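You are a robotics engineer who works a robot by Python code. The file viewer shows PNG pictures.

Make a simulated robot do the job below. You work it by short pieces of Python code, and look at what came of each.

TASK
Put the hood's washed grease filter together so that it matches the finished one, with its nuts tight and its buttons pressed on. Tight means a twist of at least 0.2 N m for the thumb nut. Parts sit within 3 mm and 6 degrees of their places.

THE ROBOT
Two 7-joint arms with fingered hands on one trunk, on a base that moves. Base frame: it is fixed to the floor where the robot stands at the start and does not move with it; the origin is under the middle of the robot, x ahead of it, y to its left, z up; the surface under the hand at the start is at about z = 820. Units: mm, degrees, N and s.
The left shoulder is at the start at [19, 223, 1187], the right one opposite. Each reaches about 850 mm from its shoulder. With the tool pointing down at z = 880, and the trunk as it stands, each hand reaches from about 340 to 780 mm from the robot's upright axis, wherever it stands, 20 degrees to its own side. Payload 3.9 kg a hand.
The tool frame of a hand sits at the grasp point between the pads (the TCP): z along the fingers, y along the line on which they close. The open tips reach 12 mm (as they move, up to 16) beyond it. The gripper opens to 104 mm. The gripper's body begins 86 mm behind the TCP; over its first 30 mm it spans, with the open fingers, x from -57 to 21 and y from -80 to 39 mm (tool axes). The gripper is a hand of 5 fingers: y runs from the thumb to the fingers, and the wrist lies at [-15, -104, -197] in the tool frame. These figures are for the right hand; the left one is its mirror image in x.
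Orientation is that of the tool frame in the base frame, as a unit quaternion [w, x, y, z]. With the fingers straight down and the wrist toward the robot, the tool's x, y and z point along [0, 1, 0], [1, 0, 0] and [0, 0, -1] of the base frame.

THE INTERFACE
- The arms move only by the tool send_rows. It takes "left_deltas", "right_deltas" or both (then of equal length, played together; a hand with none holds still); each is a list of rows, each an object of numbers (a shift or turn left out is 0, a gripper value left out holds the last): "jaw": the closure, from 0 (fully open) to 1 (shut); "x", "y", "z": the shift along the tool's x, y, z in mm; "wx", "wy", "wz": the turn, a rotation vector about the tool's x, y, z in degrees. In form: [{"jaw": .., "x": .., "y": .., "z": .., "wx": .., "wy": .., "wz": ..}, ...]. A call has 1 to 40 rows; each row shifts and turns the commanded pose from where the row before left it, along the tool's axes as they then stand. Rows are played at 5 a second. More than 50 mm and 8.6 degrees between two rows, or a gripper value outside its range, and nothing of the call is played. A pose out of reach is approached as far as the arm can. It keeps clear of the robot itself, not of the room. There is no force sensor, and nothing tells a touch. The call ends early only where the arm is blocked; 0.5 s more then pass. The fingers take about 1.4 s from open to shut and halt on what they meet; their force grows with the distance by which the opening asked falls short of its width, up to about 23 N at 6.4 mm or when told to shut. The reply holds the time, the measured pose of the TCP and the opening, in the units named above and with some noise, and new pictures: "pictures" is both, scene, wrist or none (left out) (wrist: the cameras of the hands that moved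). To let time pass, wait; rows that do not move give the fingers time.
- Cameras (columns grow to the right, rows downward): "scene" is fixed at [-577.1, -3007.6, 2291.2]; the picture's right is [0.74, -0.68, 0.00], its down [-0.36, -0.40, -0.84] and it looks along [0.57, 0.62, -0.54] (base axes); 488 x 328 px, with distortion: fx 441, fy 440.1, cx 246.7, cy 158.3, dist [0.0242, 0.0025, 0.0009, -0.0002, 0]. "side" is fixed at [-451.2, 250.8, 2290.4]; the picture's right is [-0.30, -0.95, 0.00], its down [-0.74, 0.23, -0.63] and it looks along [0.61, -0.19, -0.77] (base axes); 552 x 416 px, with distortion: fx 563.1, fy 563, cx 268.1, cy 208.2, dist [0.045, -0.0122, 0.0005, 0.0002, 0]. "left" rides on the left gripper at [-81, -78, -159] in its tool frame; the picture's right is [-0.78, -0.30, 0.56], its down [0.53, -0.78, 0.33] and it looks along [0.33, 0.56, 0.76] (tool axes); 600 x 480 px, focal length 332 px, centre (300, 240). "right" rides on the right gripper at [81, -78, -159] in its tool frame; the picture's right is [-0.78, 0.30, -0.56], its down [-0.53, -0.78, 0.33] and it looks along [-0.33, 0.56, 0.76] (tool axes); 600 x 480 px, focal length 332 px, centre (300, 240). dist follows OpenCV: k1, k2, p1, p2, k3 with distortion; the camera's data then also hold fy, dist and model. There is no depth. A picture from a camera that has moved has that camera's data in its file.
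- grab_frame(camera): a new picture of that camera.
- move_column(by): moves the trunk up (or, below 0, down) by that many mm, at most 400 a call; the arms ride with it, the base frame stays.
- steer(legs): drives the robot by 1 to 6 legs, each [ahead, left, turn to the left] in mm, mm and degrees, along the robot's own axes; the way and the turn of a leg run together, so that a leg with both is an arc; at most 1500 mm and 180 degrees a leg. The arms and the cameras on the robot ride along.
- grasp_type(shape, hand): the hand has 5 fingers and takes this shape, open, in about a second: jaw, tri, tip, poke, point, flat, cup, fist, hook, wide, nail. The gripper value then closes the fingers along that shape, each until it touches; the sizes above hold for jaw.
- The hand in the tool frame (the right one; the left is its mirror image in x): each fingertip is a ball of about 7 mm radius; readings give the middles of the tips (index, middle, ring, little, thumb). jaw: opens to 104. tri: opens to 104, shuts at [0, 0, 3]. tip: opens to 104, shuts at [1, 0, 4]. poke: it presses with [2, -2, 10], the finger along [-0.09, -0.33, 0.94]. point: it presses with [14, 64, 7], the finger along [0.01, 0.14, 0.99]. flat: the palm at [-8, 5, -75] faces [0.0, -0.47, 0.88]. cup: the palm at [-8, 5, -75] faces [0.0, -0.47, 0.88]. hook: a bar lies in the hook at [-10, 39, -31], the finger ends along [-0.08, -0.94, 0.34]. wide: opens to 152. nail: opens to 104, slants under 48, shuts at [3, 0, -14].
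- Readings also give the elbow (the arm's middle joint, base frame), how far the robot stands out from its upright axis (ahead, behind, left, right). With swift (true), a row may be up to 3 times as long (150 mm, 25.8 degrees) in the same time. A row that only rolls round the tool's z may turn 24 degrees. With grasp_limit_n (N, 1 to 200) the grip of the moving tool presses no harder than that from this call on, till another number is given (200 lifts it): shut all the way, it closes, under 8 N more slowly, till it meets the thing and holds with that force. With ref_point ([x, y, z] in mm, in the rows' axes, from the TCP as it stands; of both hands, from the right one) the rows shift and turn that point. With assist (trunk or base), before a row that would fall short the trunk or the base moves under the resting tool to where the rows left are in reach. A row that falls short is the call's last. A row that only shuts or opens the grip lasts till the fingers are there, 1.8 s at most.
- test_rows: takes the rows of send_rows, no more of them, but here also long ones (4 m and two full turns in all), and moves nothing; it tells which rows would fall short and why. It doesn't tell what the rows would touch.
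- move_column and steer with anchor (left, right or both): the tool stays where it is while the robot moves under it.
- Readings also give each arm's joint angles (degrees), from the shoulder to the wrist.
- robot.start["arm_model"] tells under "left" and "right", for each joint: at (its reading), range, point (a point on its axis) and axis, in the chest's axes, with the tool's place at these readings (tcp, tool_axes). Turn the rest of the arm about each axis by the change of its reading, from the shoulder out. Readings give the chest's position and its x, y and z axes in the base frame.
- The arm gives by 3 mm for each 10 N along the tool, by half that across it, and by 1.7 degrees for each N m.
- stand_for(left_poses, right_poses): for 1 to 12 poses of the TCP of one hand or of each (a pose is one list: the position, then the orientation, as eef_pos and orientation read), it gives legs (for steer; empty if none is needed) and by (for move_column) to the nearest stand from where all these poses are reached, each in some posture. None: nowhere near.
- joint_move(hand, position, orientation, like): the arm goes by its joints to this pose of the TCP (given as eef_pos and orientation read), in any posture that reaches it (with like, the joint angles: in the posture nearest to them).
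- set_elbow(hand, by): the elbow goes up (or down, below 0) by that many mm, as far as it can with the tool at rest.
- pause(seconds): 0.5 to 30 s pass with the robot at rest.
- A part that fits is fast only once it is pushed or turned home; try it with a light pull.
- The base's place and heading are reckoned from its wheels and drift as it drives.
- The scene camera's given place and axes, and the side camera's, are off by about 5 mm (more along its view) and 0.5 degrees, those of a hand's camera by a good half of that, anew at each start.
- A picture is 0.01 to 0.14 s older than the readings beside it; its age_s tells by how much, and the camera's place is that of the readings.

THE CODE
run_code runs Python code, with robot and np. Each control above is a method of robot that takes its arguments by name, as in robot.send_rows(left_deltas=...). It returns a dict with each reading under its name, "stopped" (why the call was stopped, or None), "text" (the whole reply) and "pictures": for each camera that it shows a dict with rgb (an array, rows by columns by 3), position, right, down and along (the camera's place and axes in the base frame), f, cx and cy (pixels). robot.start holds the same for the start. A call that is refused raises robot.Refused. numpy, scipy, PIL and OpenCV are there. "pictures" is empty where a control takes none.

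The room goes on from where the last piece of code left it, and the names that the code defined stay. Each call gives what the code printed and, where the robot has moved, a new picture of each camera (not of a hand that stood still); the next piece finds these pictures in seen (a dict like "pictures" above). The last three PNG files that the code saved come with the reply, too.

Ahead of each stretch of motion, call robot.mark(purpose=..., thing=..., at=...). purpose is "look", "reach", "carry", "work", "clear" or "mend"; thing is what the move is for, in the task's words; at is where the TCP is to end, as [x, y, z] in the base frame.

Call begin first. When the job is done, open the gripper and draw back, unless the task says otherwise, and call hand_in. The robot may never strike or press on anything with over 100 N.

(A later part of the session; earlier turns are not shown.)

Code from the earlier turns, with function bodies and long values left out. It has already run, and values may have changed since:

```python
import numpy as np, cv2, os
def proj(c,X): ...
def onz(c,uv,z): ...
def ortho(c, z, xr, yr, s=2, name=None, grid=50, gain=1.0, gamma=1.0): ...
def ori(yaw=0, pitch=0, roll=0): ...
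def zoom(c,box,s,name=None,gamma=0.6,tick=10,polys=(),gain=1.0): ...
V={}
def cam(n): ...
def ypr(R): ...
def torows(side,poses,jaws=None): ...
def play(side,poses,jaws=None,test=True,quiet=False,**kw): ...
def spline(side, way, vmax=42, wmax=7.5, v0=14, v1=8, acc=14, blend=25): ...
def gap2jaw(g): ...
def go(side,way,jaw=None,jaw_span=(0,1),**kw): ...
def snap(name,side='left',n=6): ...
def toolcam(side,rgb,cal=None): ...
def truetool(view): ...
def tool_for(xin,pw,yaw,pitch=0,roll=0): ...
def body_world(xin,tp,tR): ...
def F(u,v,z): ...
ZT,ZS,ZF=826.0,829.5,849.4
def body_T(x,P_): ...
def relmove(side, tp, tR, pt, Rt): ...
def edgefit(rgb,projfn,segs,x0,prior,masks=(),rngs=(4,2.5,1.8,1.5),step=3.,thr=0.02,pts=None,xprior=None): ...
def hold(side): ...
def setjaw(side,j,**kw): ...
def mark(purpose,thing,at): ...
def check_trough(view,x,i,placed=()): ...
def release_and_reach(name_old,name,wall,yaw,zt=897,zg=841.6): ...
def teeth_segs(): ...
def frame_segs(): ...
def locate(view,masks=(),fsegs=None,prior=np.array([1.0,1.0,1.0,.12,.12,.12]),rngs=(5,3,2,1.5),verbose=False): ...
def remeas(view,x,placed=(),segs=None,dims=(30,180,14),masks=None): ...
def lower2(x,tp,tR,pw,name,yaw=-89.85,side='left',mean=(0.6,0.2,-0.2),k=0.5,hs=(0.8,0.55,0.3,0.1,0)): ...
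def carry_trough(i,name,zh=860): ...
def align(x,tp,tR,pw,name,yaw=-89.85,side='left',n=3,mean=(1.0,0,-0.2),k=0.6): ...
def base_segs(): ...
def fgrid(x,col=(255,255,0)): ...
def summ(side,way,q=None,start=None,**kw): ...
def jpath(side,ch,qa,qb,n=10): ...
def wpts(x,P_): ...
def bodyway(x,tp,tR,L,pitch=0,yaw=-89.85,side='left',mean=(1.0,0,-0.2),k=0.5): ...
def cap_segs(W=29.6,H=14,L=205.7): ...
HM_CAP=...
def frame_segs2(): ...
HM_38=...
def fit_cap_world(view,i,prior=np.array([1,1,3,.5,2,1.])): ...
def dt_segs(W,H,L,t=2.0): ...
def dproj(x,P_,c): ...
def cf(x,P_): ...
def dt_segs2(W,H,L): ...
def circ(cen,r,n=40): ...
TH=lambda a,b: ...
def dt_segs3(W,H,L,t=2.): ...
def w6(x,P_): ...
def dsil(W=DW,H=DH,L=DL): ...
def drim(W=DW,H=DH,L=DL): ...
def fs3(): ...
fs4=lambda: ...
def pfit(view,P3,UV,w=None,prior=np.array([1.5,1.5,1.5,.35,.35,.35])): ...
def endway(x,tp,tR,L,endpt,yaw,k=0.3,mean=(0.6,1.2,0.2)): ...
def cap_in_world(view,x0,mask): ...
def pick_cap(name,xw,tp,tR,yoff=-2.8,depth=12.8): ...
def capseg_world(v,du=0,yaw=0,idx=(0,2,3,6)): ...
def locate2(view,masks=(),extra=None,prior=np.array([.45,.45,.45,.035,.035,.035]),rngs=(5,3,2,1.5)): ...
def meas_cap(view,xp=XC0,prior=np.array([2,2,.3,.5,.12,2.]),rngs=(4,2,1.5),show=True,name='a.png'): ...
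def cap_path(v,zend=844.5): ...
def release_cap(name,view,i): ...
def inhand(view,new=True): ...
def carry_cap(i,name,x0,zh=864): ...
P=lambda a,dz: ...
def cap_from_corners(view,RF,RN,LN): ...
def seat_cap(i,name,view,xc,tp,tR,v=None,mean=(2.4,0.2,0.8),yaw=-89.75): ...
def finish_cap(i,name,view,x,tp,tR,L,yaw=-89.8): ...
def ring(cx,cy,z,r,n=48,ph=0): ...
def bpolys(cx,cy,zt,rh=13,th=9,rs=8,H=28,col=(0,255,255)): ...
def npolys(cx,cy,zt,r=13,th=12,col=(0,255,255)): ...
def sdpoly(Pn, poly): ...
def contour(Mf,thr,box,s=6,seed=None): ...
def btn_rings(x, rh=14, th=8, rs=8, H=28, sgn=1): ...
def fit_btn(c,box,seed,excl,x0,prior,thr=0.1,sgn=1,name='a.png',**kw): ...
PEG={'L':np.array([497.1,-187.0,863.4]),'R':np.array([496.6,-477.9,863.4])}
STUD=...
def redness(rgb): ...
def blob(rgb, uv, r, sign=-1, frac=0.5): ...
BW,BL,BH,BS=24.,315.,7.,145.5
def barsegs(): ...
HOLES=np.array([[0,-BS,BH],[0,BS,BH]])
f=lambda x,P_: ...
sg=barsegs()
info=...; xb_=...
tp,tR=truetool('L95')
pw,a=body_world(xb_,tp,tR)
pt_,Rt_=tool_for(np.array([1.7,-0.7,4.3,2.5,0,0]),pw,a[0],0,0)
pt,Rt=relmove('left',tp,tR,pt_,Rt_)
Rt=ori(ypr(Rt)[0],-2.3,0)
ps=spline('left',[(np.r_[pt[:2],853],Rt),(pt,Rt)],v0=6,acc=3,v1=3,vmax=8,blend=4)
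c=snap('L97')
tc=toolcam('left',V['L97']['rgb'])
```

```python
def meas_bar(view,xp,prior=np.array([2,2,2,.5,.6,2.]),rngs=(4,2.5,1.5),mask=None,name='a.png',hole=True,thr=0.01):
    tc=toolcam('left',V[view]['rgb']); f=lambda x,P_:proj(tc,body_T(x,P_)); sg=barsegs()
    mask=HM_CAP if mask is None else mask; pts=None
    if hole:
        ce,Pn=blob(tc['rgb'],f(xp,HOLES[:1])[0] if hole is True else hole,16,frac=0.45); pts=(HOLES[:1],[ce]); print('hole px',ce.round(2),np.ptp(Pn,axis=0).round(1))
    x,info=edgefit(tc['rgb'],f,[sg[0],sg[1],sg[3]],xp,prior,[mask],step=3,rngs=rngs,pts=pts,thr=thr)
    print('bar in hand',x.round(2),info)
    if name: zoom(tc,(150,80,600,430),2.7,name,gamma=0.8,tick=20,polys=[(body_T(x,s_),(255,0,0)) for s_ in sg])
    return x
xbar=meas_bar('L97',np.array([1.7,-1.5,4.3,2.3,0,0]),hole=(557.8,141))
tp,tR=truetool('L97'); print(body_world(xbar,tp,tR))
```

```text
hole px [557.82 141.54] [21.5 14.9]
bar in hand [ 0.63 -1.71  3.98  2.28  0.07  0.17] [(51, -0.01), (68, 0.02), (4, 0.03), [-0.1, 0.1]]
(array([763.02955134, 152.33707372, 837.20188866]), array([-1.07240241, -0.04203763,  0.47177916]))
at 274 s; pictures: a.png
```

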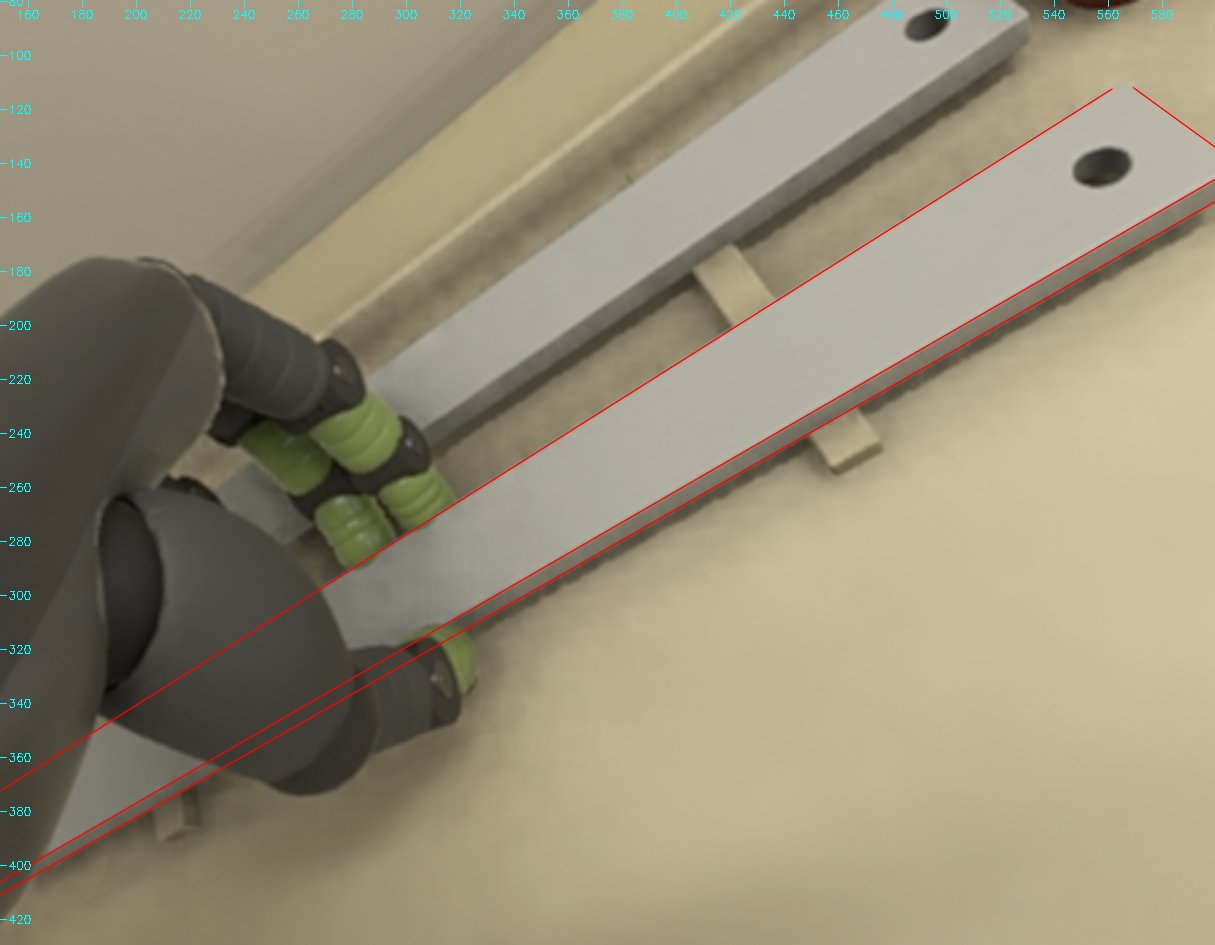

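```python
p,R=hold('left')
SN=(STUD['NL']+STUD['NR'])/2; yawN=np.degrees(np.arctan2(-(STUD['NL'][0]-STUD['NR'][0]),STUD['NL'][1]-STUD['NR'][1])); print(SN,yawN)
pt,Rt=tool_for(xbar,SN+[20,0,7],yawN,0,0); pt=pt+[1.5,1.5,0.7]
mark('carry','clamp bar',pt)
r=go('left',[(p+[-1,0,22],R)],v0=3,acc=2,v1=6,vmax=8,quiet=True)
snap('L98',n=3); x1=meas_bar('L98',xbar,hole=(557.8,141),name=None)
assert abs(x1[2]-xbar[2])<1.5 and abs(x1[4]-xbar[4])<1.5, 'shifted'
way=[(np.r_[p[:2]+[-6,-4],900],R),(np.r_[pt[:2]+[10,3],900],Rt),(pt,Rt)]
rows=torows('left',spline('left',way,v0=7,acc=6,v1=5,vmax=36,blend=14)); print(robot.test_rows(left_deltas=rows)['text'])
r=go('left',way,v0=7,acc=6,v1=5,vmax=36,blend=14)
c=snap('L99'); zoom(c,(0,0,600,480),2,'b.png',gamma=0.7,tick=50)
xbar=meas_bar('L99',x1,name='a.png')
```

```text
[ 399.95 -332.8   870.8 ] -0.21658095284837486
hole px [559.41 141.98] [21.8 12.8]
bar in hand [ 1.09 -2.1   2.64  1.98  0.28  0.57] [(50, -0.09), (44, 0.05), (4, 0.13), [-0.2, 1.3]]
every row is in reach
left fingertips at the last pose, as now bent (base frame): [[437.0, -340.0, 877.0], [438.0, -324.0, 878.0], [414.0, -307.0, 945.0], [413.0, -295.0, 950.0], [404.0, -330.0, 877.0]]
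t 280.5 stop None | cmd [ 423.  -331.9  882.5] [-0.  -2.3 -0.1] | cam-tcp [ 419.8 -334.1  882.4] [-0.71 -2.39  0.24] | read [420.9, -333.3, 881.6] gap 18.5
   q [37.5, 2.5, -52.6, 105.6, -8.0, -111.8, 65.1] elbow [279.5, -50.6, 929.2] chest z 1188.3 tips [[-7.4, 15.6, 3.9], [9.7, 15.4, 3.2], [24.9, -3.9, -64.5], [36.0, -5.9, -69.3], [-1.3, -17.4, 3.9]]
   !! left joints allow a turn about the tool's z of [250.0, -10.0]
hole px [557.79 139.9 ] [32.9 32.9]
bar in hand [ 1.15 -1.69  0.49  1.76  1.06 -0.09] [(8, -0.04), (25, 0.67), (4, 0.72), [-1.9, 0.4]]
at 281 s; pictures: scene, left, side, b.png, a.png
```

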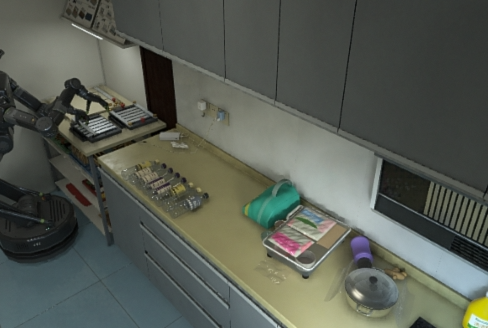

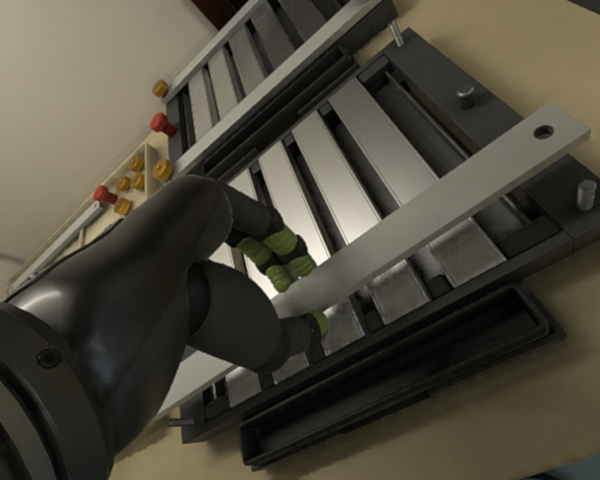

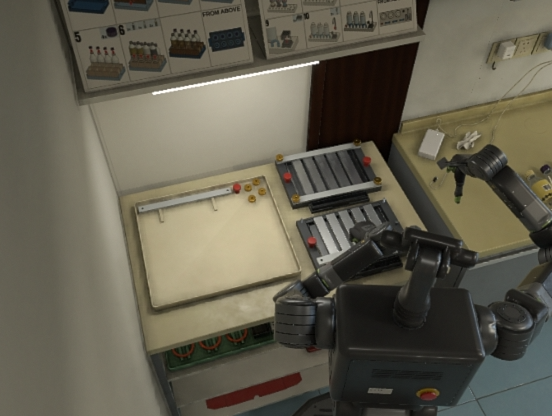

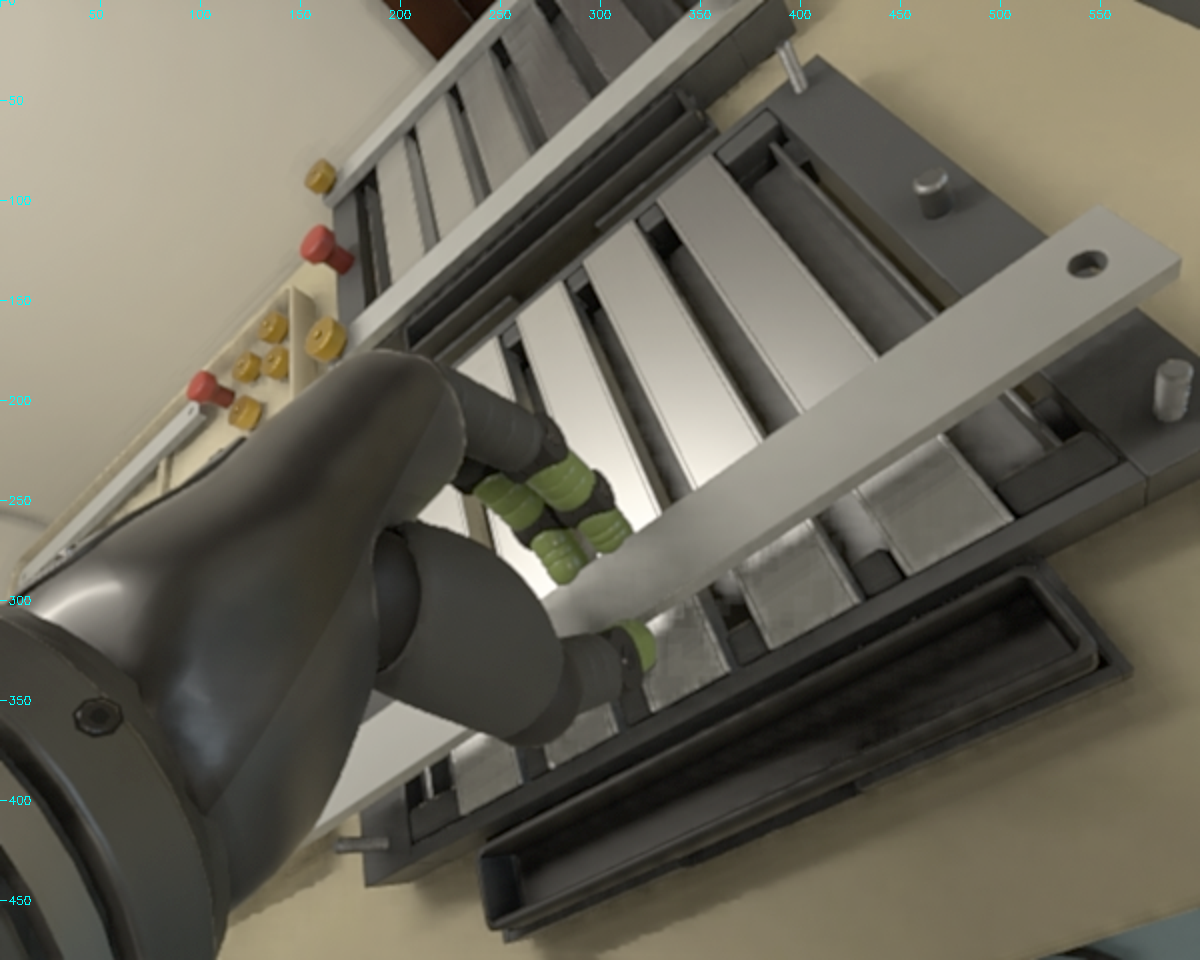

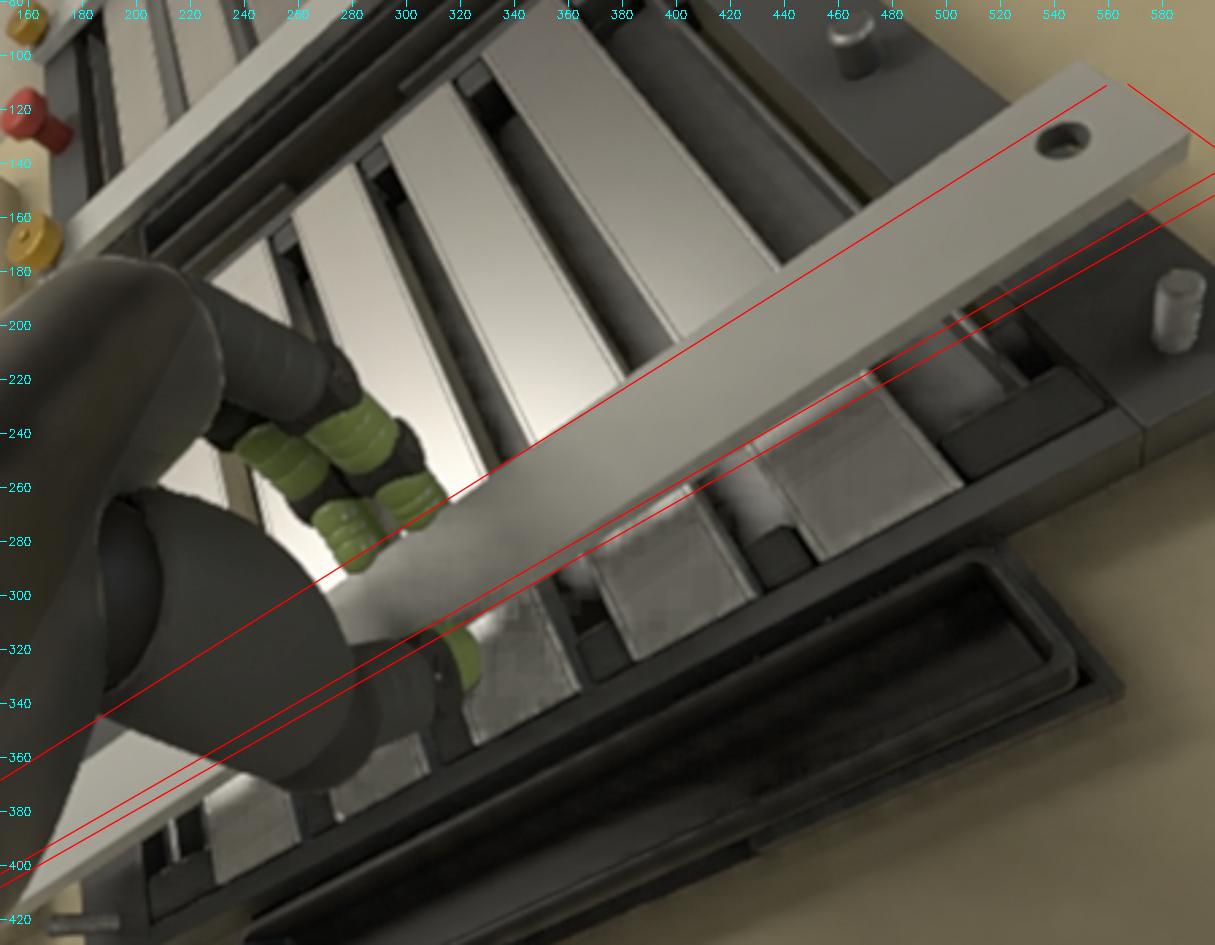

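```python
c=cam('L99'); tc=toolcam('left',V['L99']['rgb'])
zoom(c,(490,85,600,220),8,'a.png',gamma=0.7,tick=10); zoom(c,(145,335,265,450),9,'b.png',gamma=0.7,tick=10); zoom(c,(240,220,380,360),7,'c.png',gamma=0.7,tick=10)
```

```text
at 281 s; pictures: a.png, b.png, c.png
```

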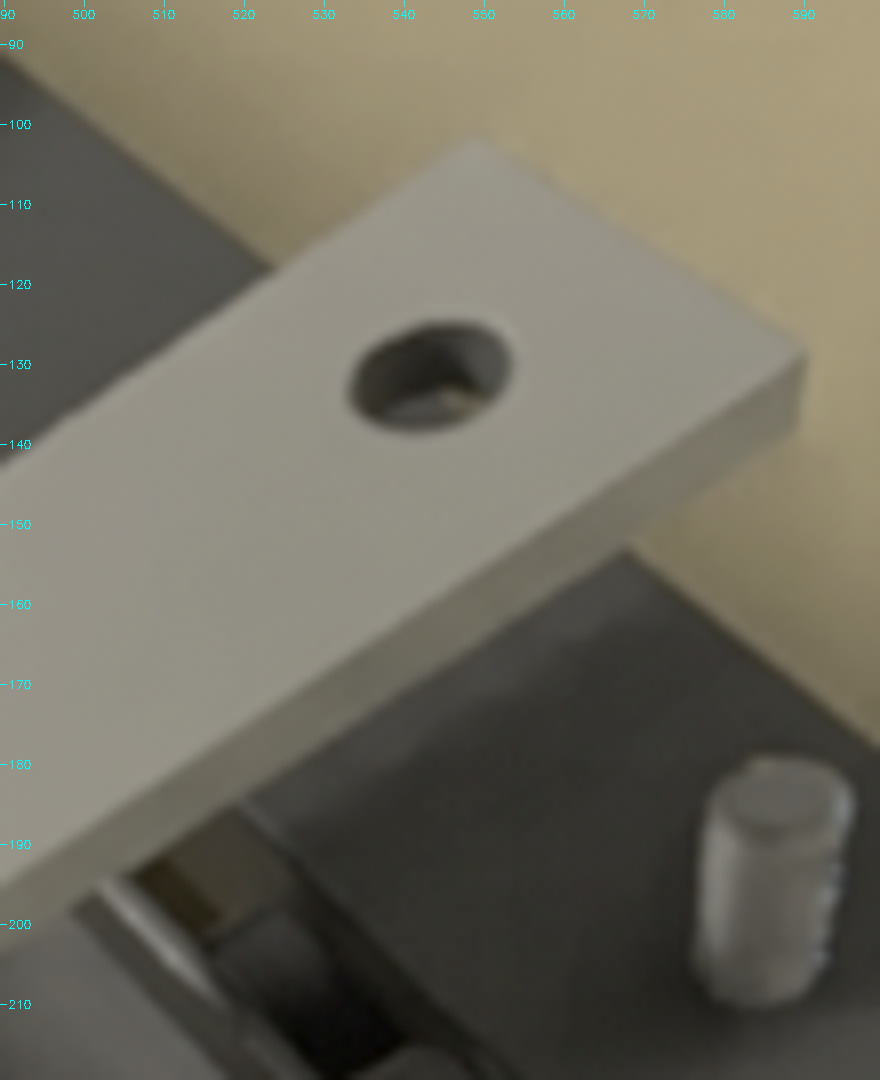

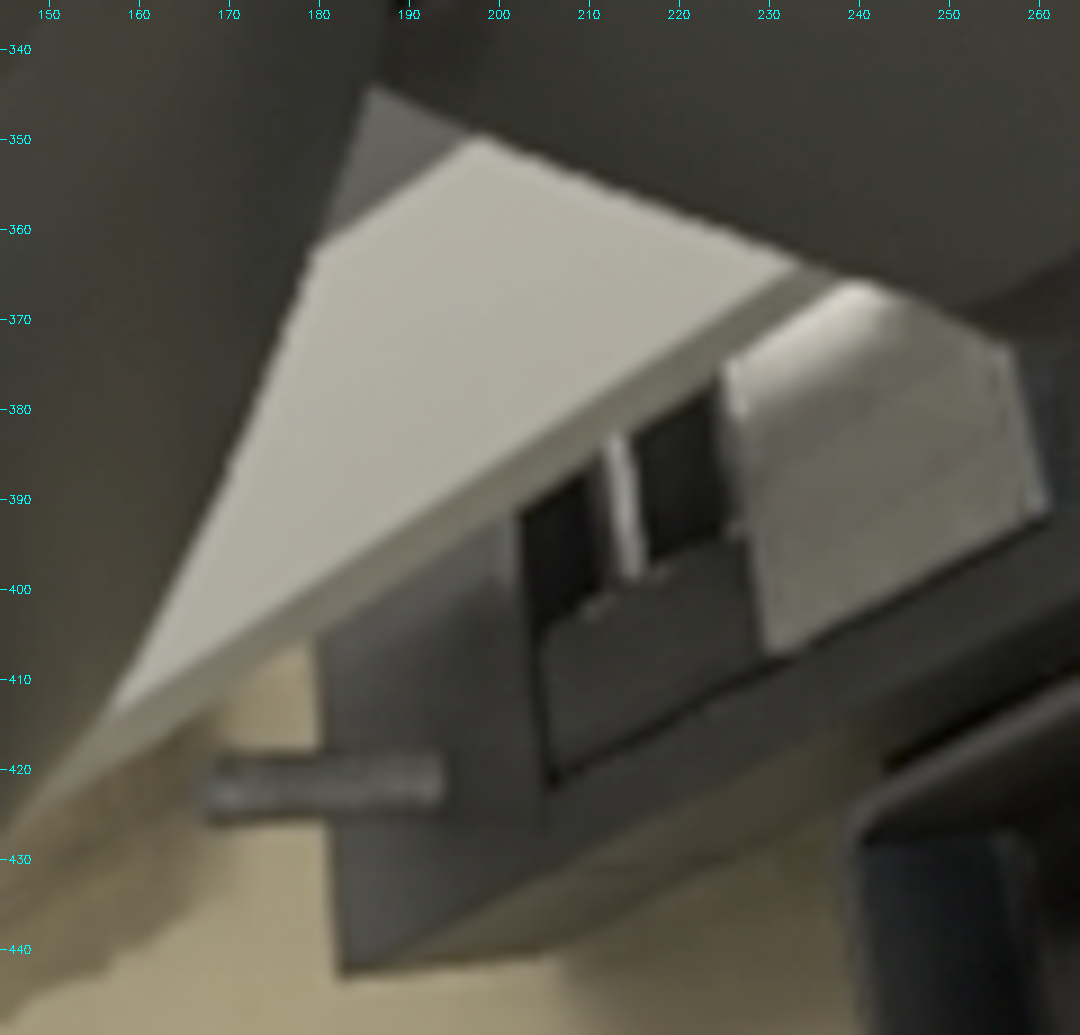

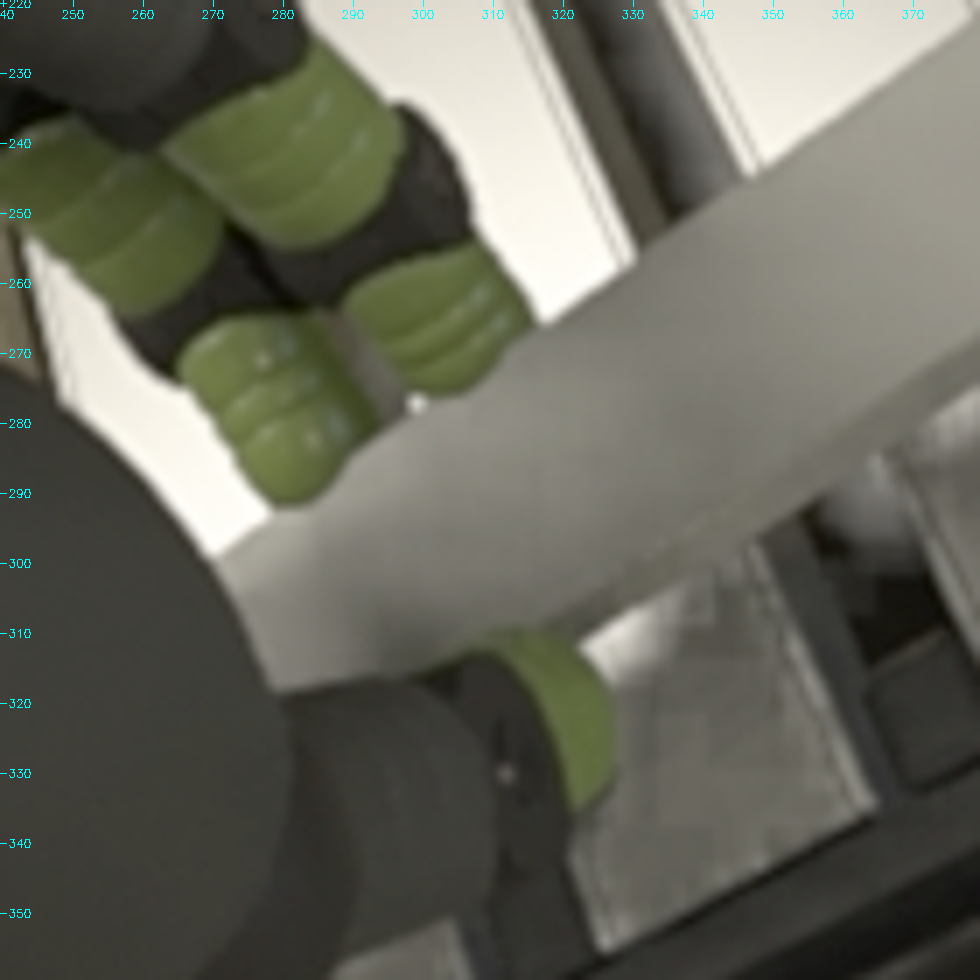

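```python
f=lambda x,P_:proj(tc,body_T(x,P_)); sg=barsegs()
ce,Pn=blob(tc['rgb'],(540,130),15,frac=0.35); print(ce,np.ptp(Pn,axis=0))
P3=np.array([[0,-BS,BH],[BW/2,-BL/2,BH],[-BW/2,-BL/2,BH]]); UV=np.array([ce,[548.9,101.3],[590.7,128.5]])
for use in ([0,1,3],[0,1,2,3]):
    x,info=edgefit(tc['rgb'],f,[sg[i] for i in use],np.array([1,-2,3.5,2.3,0,-3]),np.array([3,3,3,1.5,2,4.]),[HM_CAP],step=2.5,rngs=(3,2,1.5),pts=(P3,UV),thr=0.008); print(x.round(2),info)
    print('  holes',body_T(x,HOLES-[0,0,BH]).round(2).tolist())
xbar=x
zoom(tc,(140,80,600,440),2.7,'a.png',gamma=0.8,tick=20,polys=[(body_T(x,s_),(255,0,0)) for s_ in sg])
# camera against the frame from the studs, pegs and corners
P3=[STUD['NR'],STUD['NL'],np.r_[STUD['NL'][:2],ZF],np.r_[STUD['NR'][:2],ZF],STUD['FR'],np.r_[STUD['FR'][:2],ZF],PEG['R'],F(109,-159.3,ZF),F(-109,159.3,ZF)]
print(proj(cam('L99'),np.array(P3)).round(1).tolist())
zoom(cam('L99'),(370,5,490,125),8,'b.png',gamma=0.7,tick=10)
```

```text
[543.2310791  131.71934509] [20.375 14.125]
[ 0.83 -0.95  5.39  1.93 -0.2  -2.99] [(65, -0.08), (90, 0.04), (8, -0.14), [-0.2, 0.0, -0.1, -0.2, 0.5, -0.3]]
  holes [[-144.47, 6.64, 5.01], [146.14, -8.55, 5.76]]
[ 1.55 -1.99  3.8   2.79 -0.22 -3.01] [(63, -0.07), (88, -0.08), (92, 0.18), (8, -0.08), [-0.4, 0.2, -0.3, -0.1, 0.8, -0.4]]
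  holes [[-143.75, 5.66, 3.42], [146.85, -9.63, 4.17]]
[[583.6, 182.0], [167.7, 417.8], [191.2, 416.9], [580.8, 203.1], [390.9, 21.9], [400.1, 43.4], [462.5, 88.4], [408.1, 25.4], [180.5, 440.2]]
at 281 s; pictures: a.png, b.png
```

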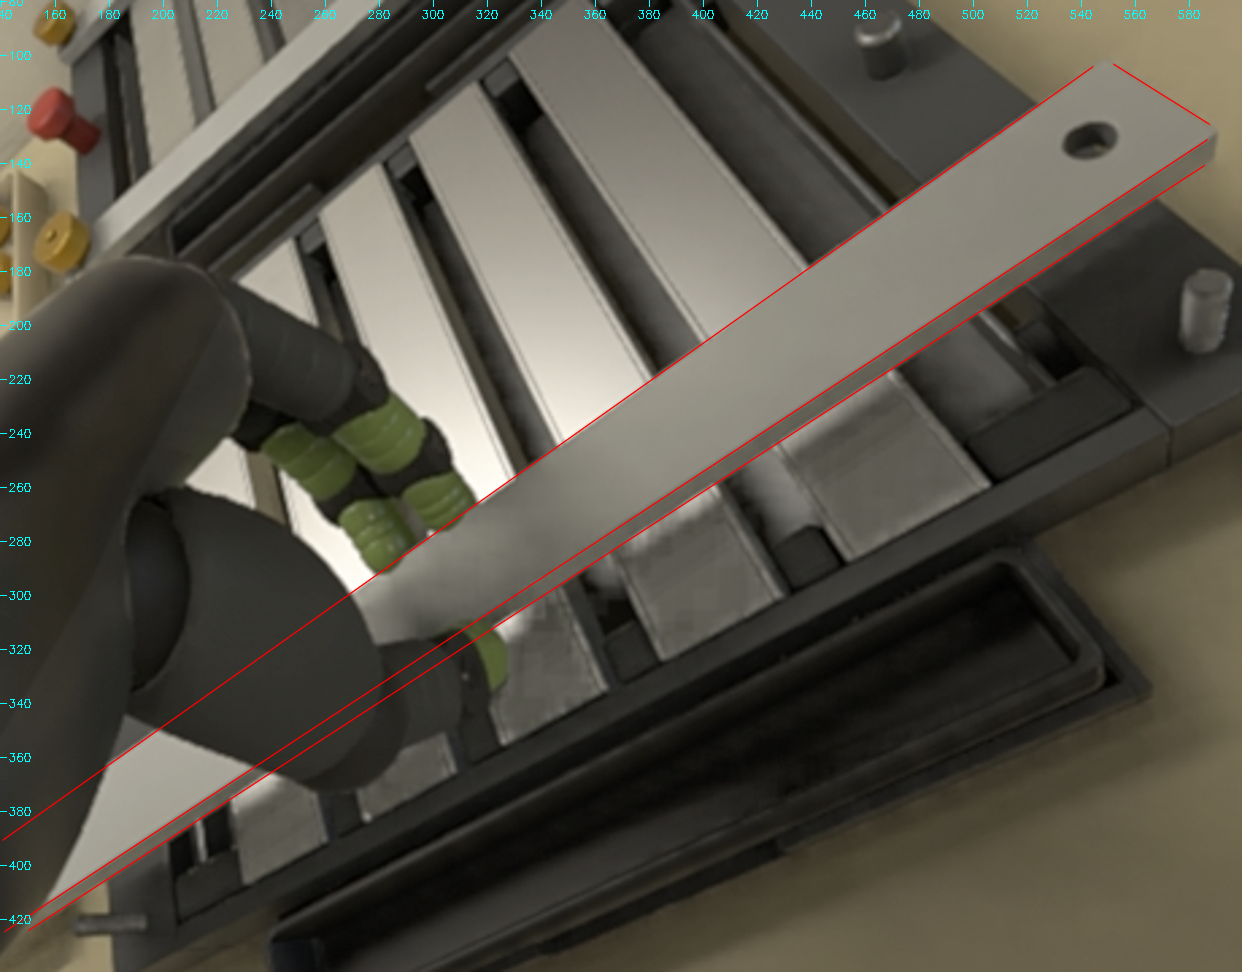

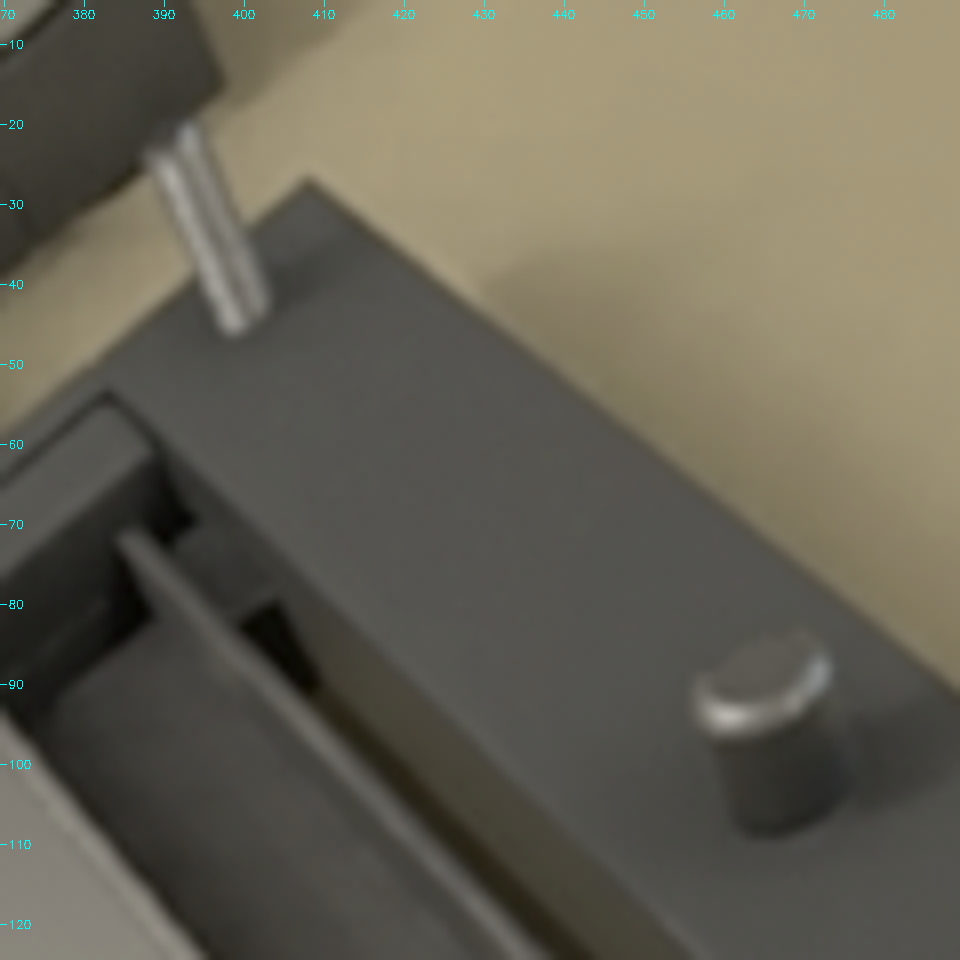

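```python
UV=[(587,184.6),(169.5,422.3),(191.8,421.2),(584.3,205),(390.8,21.7),(399.8,43.8),(464.6,88.0),(408.1,26.2),(182.3,443.2)]
tp,tR=pfit('L99',P3,UV,w=[2,2,1,1,1,1,1,.7,.7])
P3b=np.array([[0,-BS,BH],[BW/2,-BL/2,BH],[-BW/2,-BL/2,BH]]); UVb=np.array([ce,[548.9,101.3],[590.7,128.5]])
xbar,info=edgefit(tc['rgb'],f,[sg[i] for i in (0,1,3)],np.array([1,-1.25,4.9,2.3,0,-3]),np.array([3,.3,1,1.5,2,4.]),[HM_CAP],step=2.5,rngs=(3,2,1.5),pts=(P3b,UVb),thr=0.008); print(xbar.round(2),info)
HB=HOLES-[0,0,BH]
print('holes',(body_T(xbar,HB)@tR.T+tp).round(2).tolist(),body_world(xbar,tp,tR))
c=cam('L99'); print('studs seen',onz(c,UV[0],870.8).round(2),onz(c,UV[1],870.8).round(2))
```

```text
cam [-0.13 -2.69  1.39  0.16  0.09 -0.41] [[0.2, -0.2], [-0.3, -0.2], [1.0, -0.5], [-0.1, 0.2], [-0.1, 0.4], [0.3, -0.2], [-1.0, 1.3], [-0.0, -0.9], [-0.0, 1.0]] 
 tool [ 422.4 -334.3  882.6] [-0.9  -2.17  0.6 ] cmd-true [ 0.6  2.4 -0.1]
[ 0.97 -1.21  4.97  2.13 -0.16 -3.01] [(64, -0.05), (90, 0.01), (8, -0.15), [-0.2, 0.1, -0.2, -0.2, 0.6, -0.3]]
holes [[426.83, -478.64, 876.68], [415.99, -187.84, 878.58]] (array([ 421.41247239, -333.23936033,  877.62835011]), array([ 2.13377163, -0.07186405,  0.37314312]))
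studs seen [ 399.37 -478.19  870.8 ] [ 400.29 -187.59  870.8 ]
at 281 s; pictures: none, as the robot has not moved
```

```python
TN={'R':np.array([399.37,-478.2]),'L':np.array([400.32,-187.5])}
def bar_target(T,zR,zL):
    a=np.r_[T['R'],zR]; b=np.r_[T['L'],zL]; d=b-a
    return (a+b)/2,np.degrees(np.arctan2(-d[0],d[1])),np.degrees(np.arcsin(d[2]/np.linalg.norm(d)))
def bar_cmd(x,tp,tR,T,zR,zL,pitch=0):
    m,yw,ro=bar_target(T,zR,zL); pt,Rt=tool_for(x,m,yw,pitch,ro)
    return relmove('left',tp,tR,pt,Rt)
m,yw,ro=bar_target(TN,873,876); pt_,Rt_=tool_for(xbar,m,yw,0,ro); print((body_T(xbar,HB)@Rt_.T+pt_).round(2))
pt,Rt=bar_cmd(xbar,tp,tR,TN,873,876); print(pt.round(1),ypr(Rt).round(2))
summ('left',[(pt,Rt),(pt-[0,0,18],Rt)])
mark('carry','clamp bar',pt-[0,0,15])
r=go('left',[(pt+[3,0,1],Rt),(pt,Rt)],v0=3,acc=2,v1=2,vmax=6,blend=2)
c=snap('L100'); tc=toolcam('left',V['L100']['rgb'])
zoom(c,(490,85,600,220),8,'a.png',gamma=0.7,tick=10); zoom(c,(145,335,265,450),9,'b.png',gamma=0.7,tick=10); zoom(c,(350,0,490,125),8,'c.png',gamma=0.7,tick=10)
```

```text
[[ 399.37 -478.34  873.  ]
 [ 400.32 -187.36  876.  ]]
[ 401.4 -331.6  879.4] [-2.38 -2.2   0.15]
rows 3 max y -43.0 end [266. -43. 918.] clear wall,table,chest [305.  13.  24.] jm 3.0 err 0.0 [  34.    3.  -55.  107.   -9. -110.   66.]
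t 282.9 stop None | cmd [ 401.4 -331.6  879.4] [-2.4 -2.2  0.1] | cam-tcp [ 401.3 -332.2  877.7] [-2.61 -2.26  0.54] | read [400.7, -332.1, 877.4] gap 17.9
   q [35.7, 2.7, -54.3, 108.5, -8.8, -112.8, 65.0] elbow [270.3, -46.4, 922.2] chest z 1188.2 tips [[-7.4, 15.6, 3.9], [8.7, 15.4, 3.4], [24.9, -3.9, -64.5], [36.0, -5.9, -69.3], [1.4, -18.3, 2.7]]
   !! left joints allow a turn about the tool's z of [260.0, -10.0]
at 283 s; pictures: scene, left, side, a.png, b.png, c.png
```

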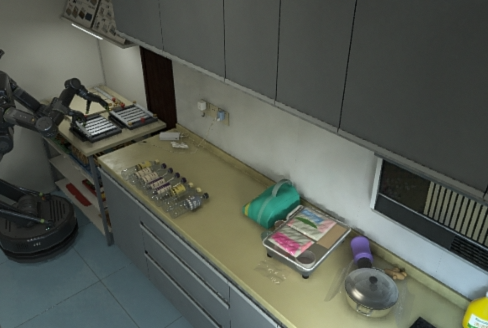

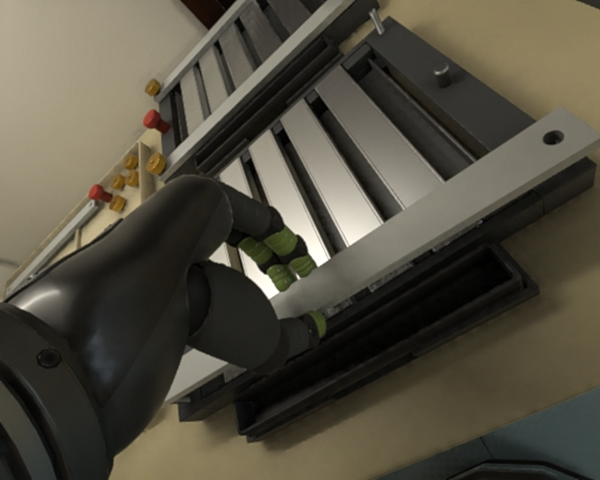

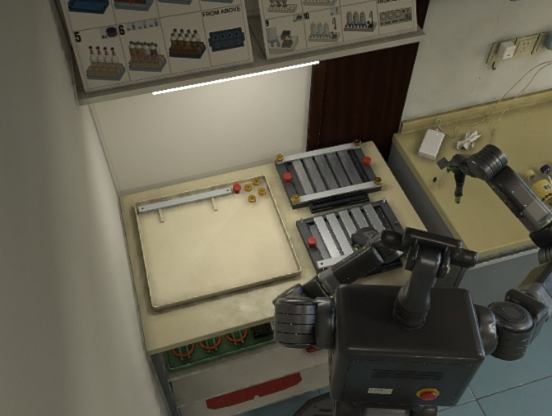

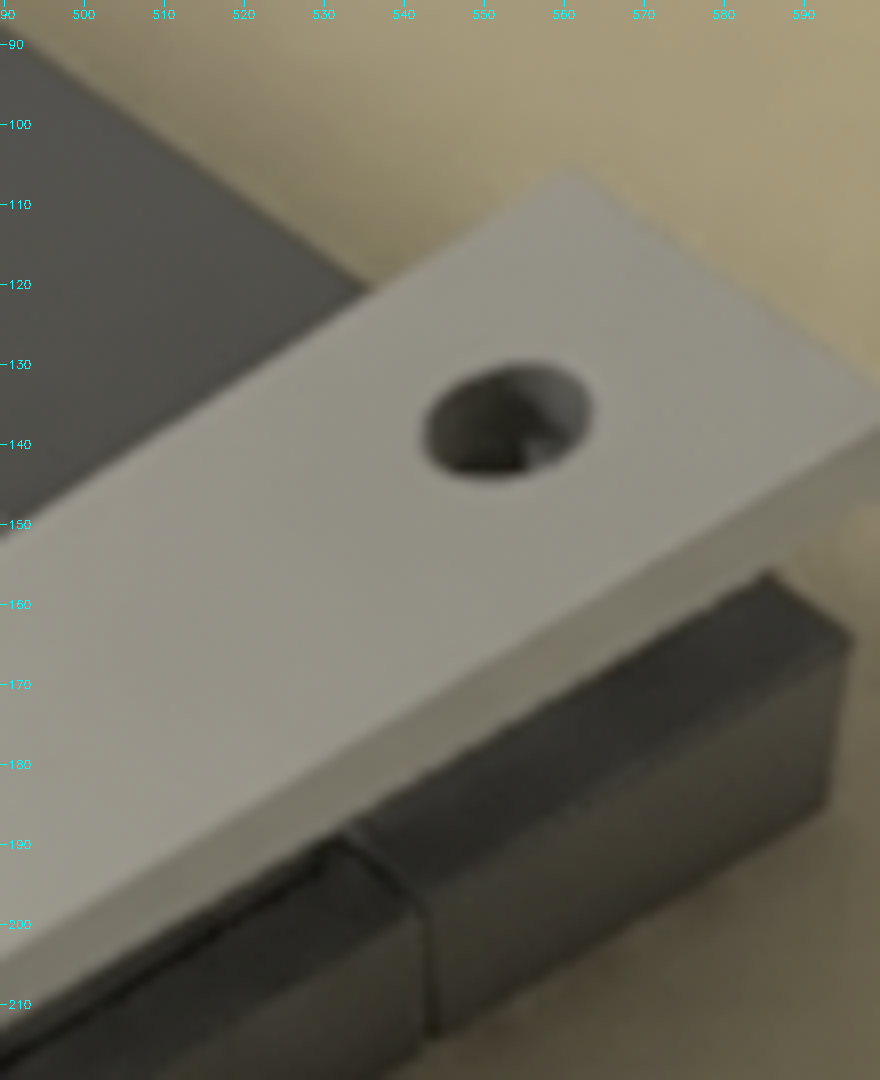

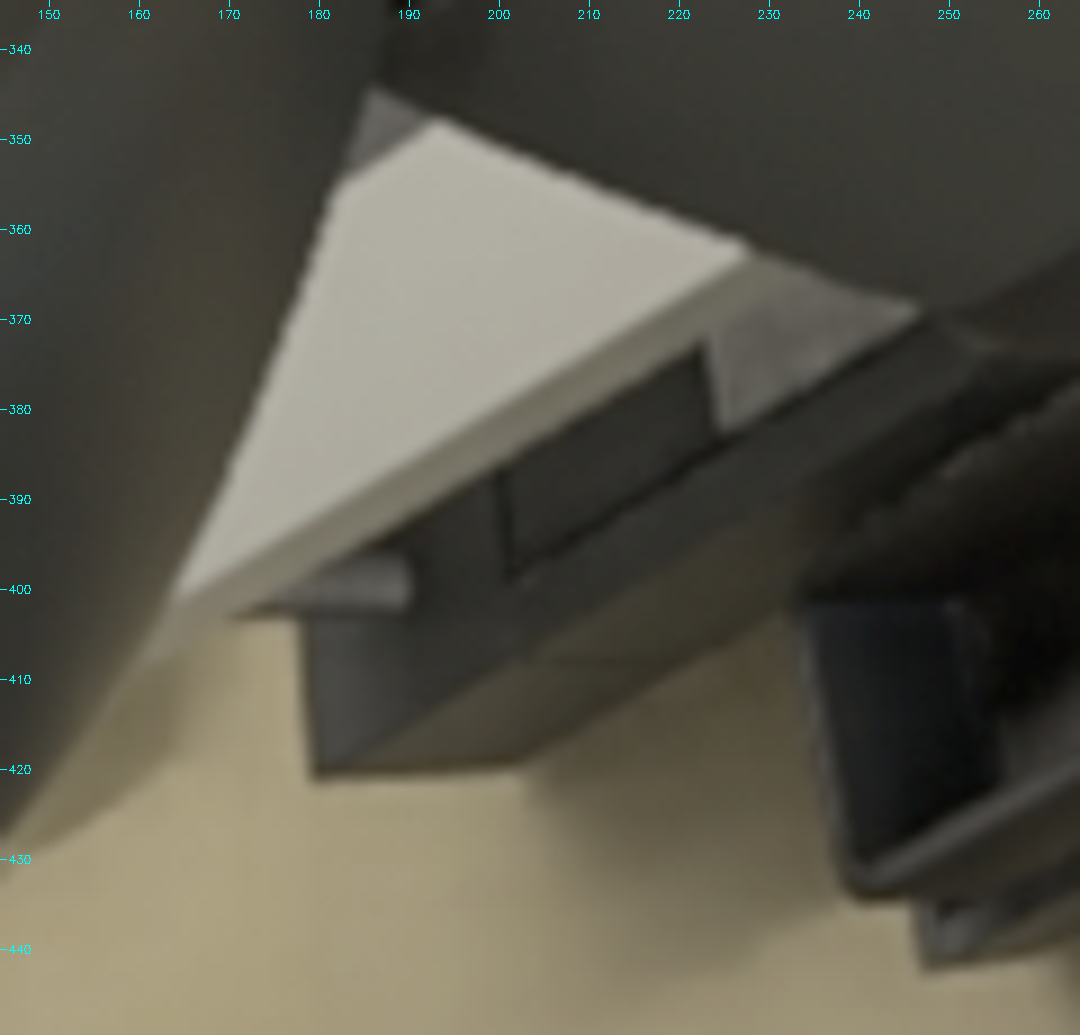

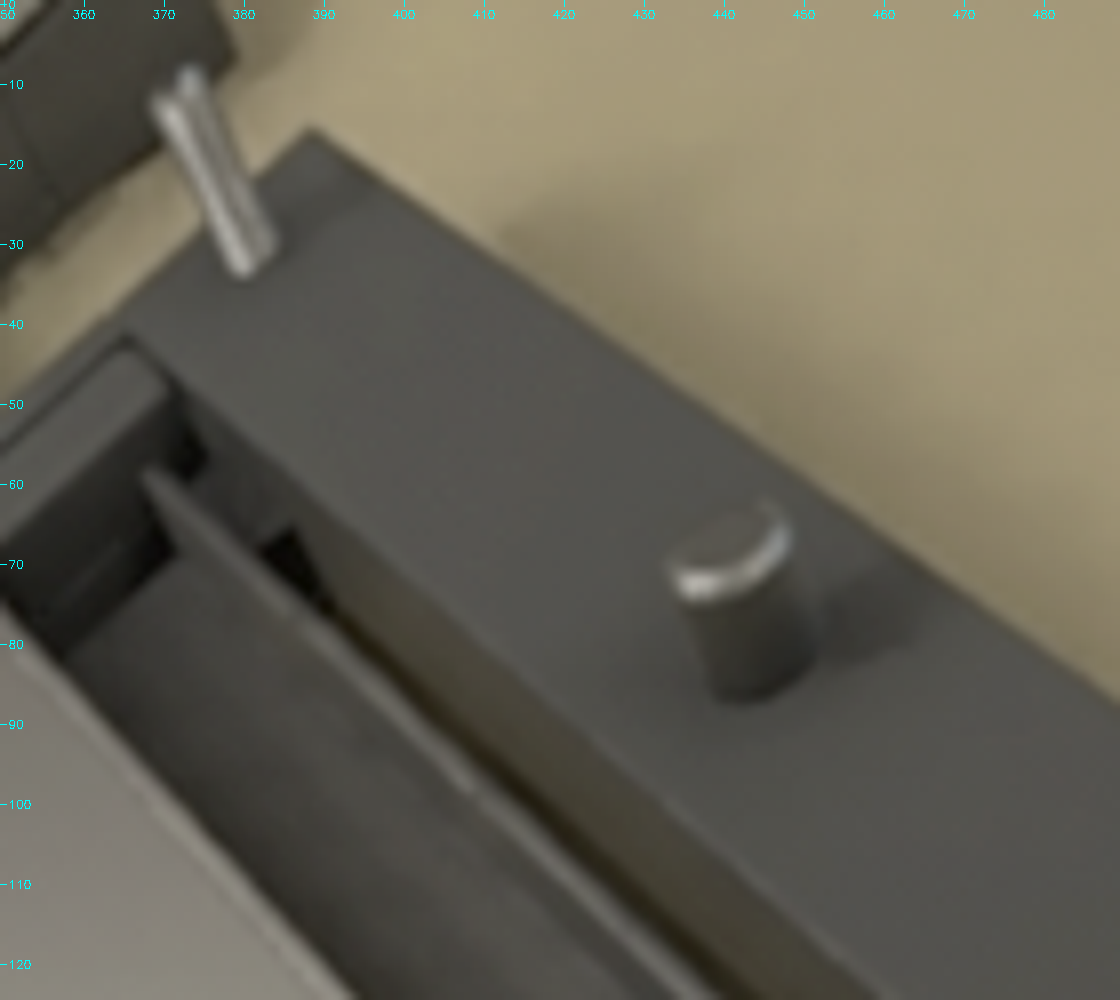

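```python
def hole_px(rgb,seed):
    ce,Pn=blob(rgb,seed,15,frac=0.35); return ce
def bar_fit(view,seed,xp,RF=None,prior=np.array([3,.4,1,1.5,2,4.]),name=None):
    tc=toolcam('left',V[view]['rgb']); f=lambda x,P_:proj(tc,body_T(x,P_)); sg=barsegs()
    ce=hole_px(tc['rgb'],seed); P_=[[0,-BS,BH]]; U_=[ce]
    if RF is not None: P_.append([BW/2,-BL/2,BH]); U_.append(RF)
    x,info=edgefit(tc['rgb'],f,[sg[i] for i in (0,1,3)],xp,prior,[HM_CAP],step=2.5,rngs=(4,3,2,1.5),pts=(np.array(P_),np.array(U_)),thr=0.008); print('hole',ce.round(1),'bar',x.round(2),info)
    if name: zoom(tc,(140,80,600,440),2.7,name,gamma=0.8,tick=20,polys=[(body_T(x,s_),(255,0,0)) for s_ in sg])
    return x
xbar=bar_fit('L100',(550,137),np.array([1,-1.5,4.6,2.2,-0.1,-1]),RF=(560.5,105.3),name='a.png')
P3=[np.r_[STUD['NL'][:2],ZF],STUD['FR'],np.r_[STUD['FR'][:2],ZF],PEG['R'],F(109,-159.3,ZF),F(-109,159.3,ZF),F(-109,-159.3,ZF)]
UV=[(188.0,399.2),(371.3,10.3),(380.9,31.6),(440.4,67.0),(388.5,14.9),(179.3,421.5),(596.3,164.3)]
tp,tR=pfit('L100',P3,UV,w=[1.5,1,1,1,1,1,1.5])
print('holes',(body_T(xbar,HB)@tR.T+tp).round(2).tolist(),body_world(xbar,tp,tR))
c=cam('L100'); zoom(c,(520,110,600,170),12,'b.png',gamma=0.5,tick=10,polys=[(ring(*STUD['NR'],3),(0,255,255))])
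```

```text
hole [552.8 137.4] bar [ 1.45 -1.42  4.63  3.07 -1.21 -0.38] [(62, -0.01), (83, -0.01), (7, 0.0), [-0.2, -0.0, 0.0, -0.2]]
cam [-0.8  -1.5  -0.16  0.12 -0.07 -0.11] [[0.3, -0.4], [-0.1, 0.1], [0.4, 0.0], [-0.9, 1.1], [-0.0, -0.5], [-0.9, 0.5], [0.2, -0.2]] 
 tool [ 402.2 -332.4  878.6] [-2.65 -2.1   0.59] cmd-true [-0.8  0.8  0.8]
holes [[395.31, -476.24, 875.52], [406.75, -185.48, 872.33]] (array([ 401.02858008, -330.8635154 ,  873.92939761]), array([-2.26501802,  0.96717311, -0.62817633]))
at 283 s; pictures: a.png, b.png
```

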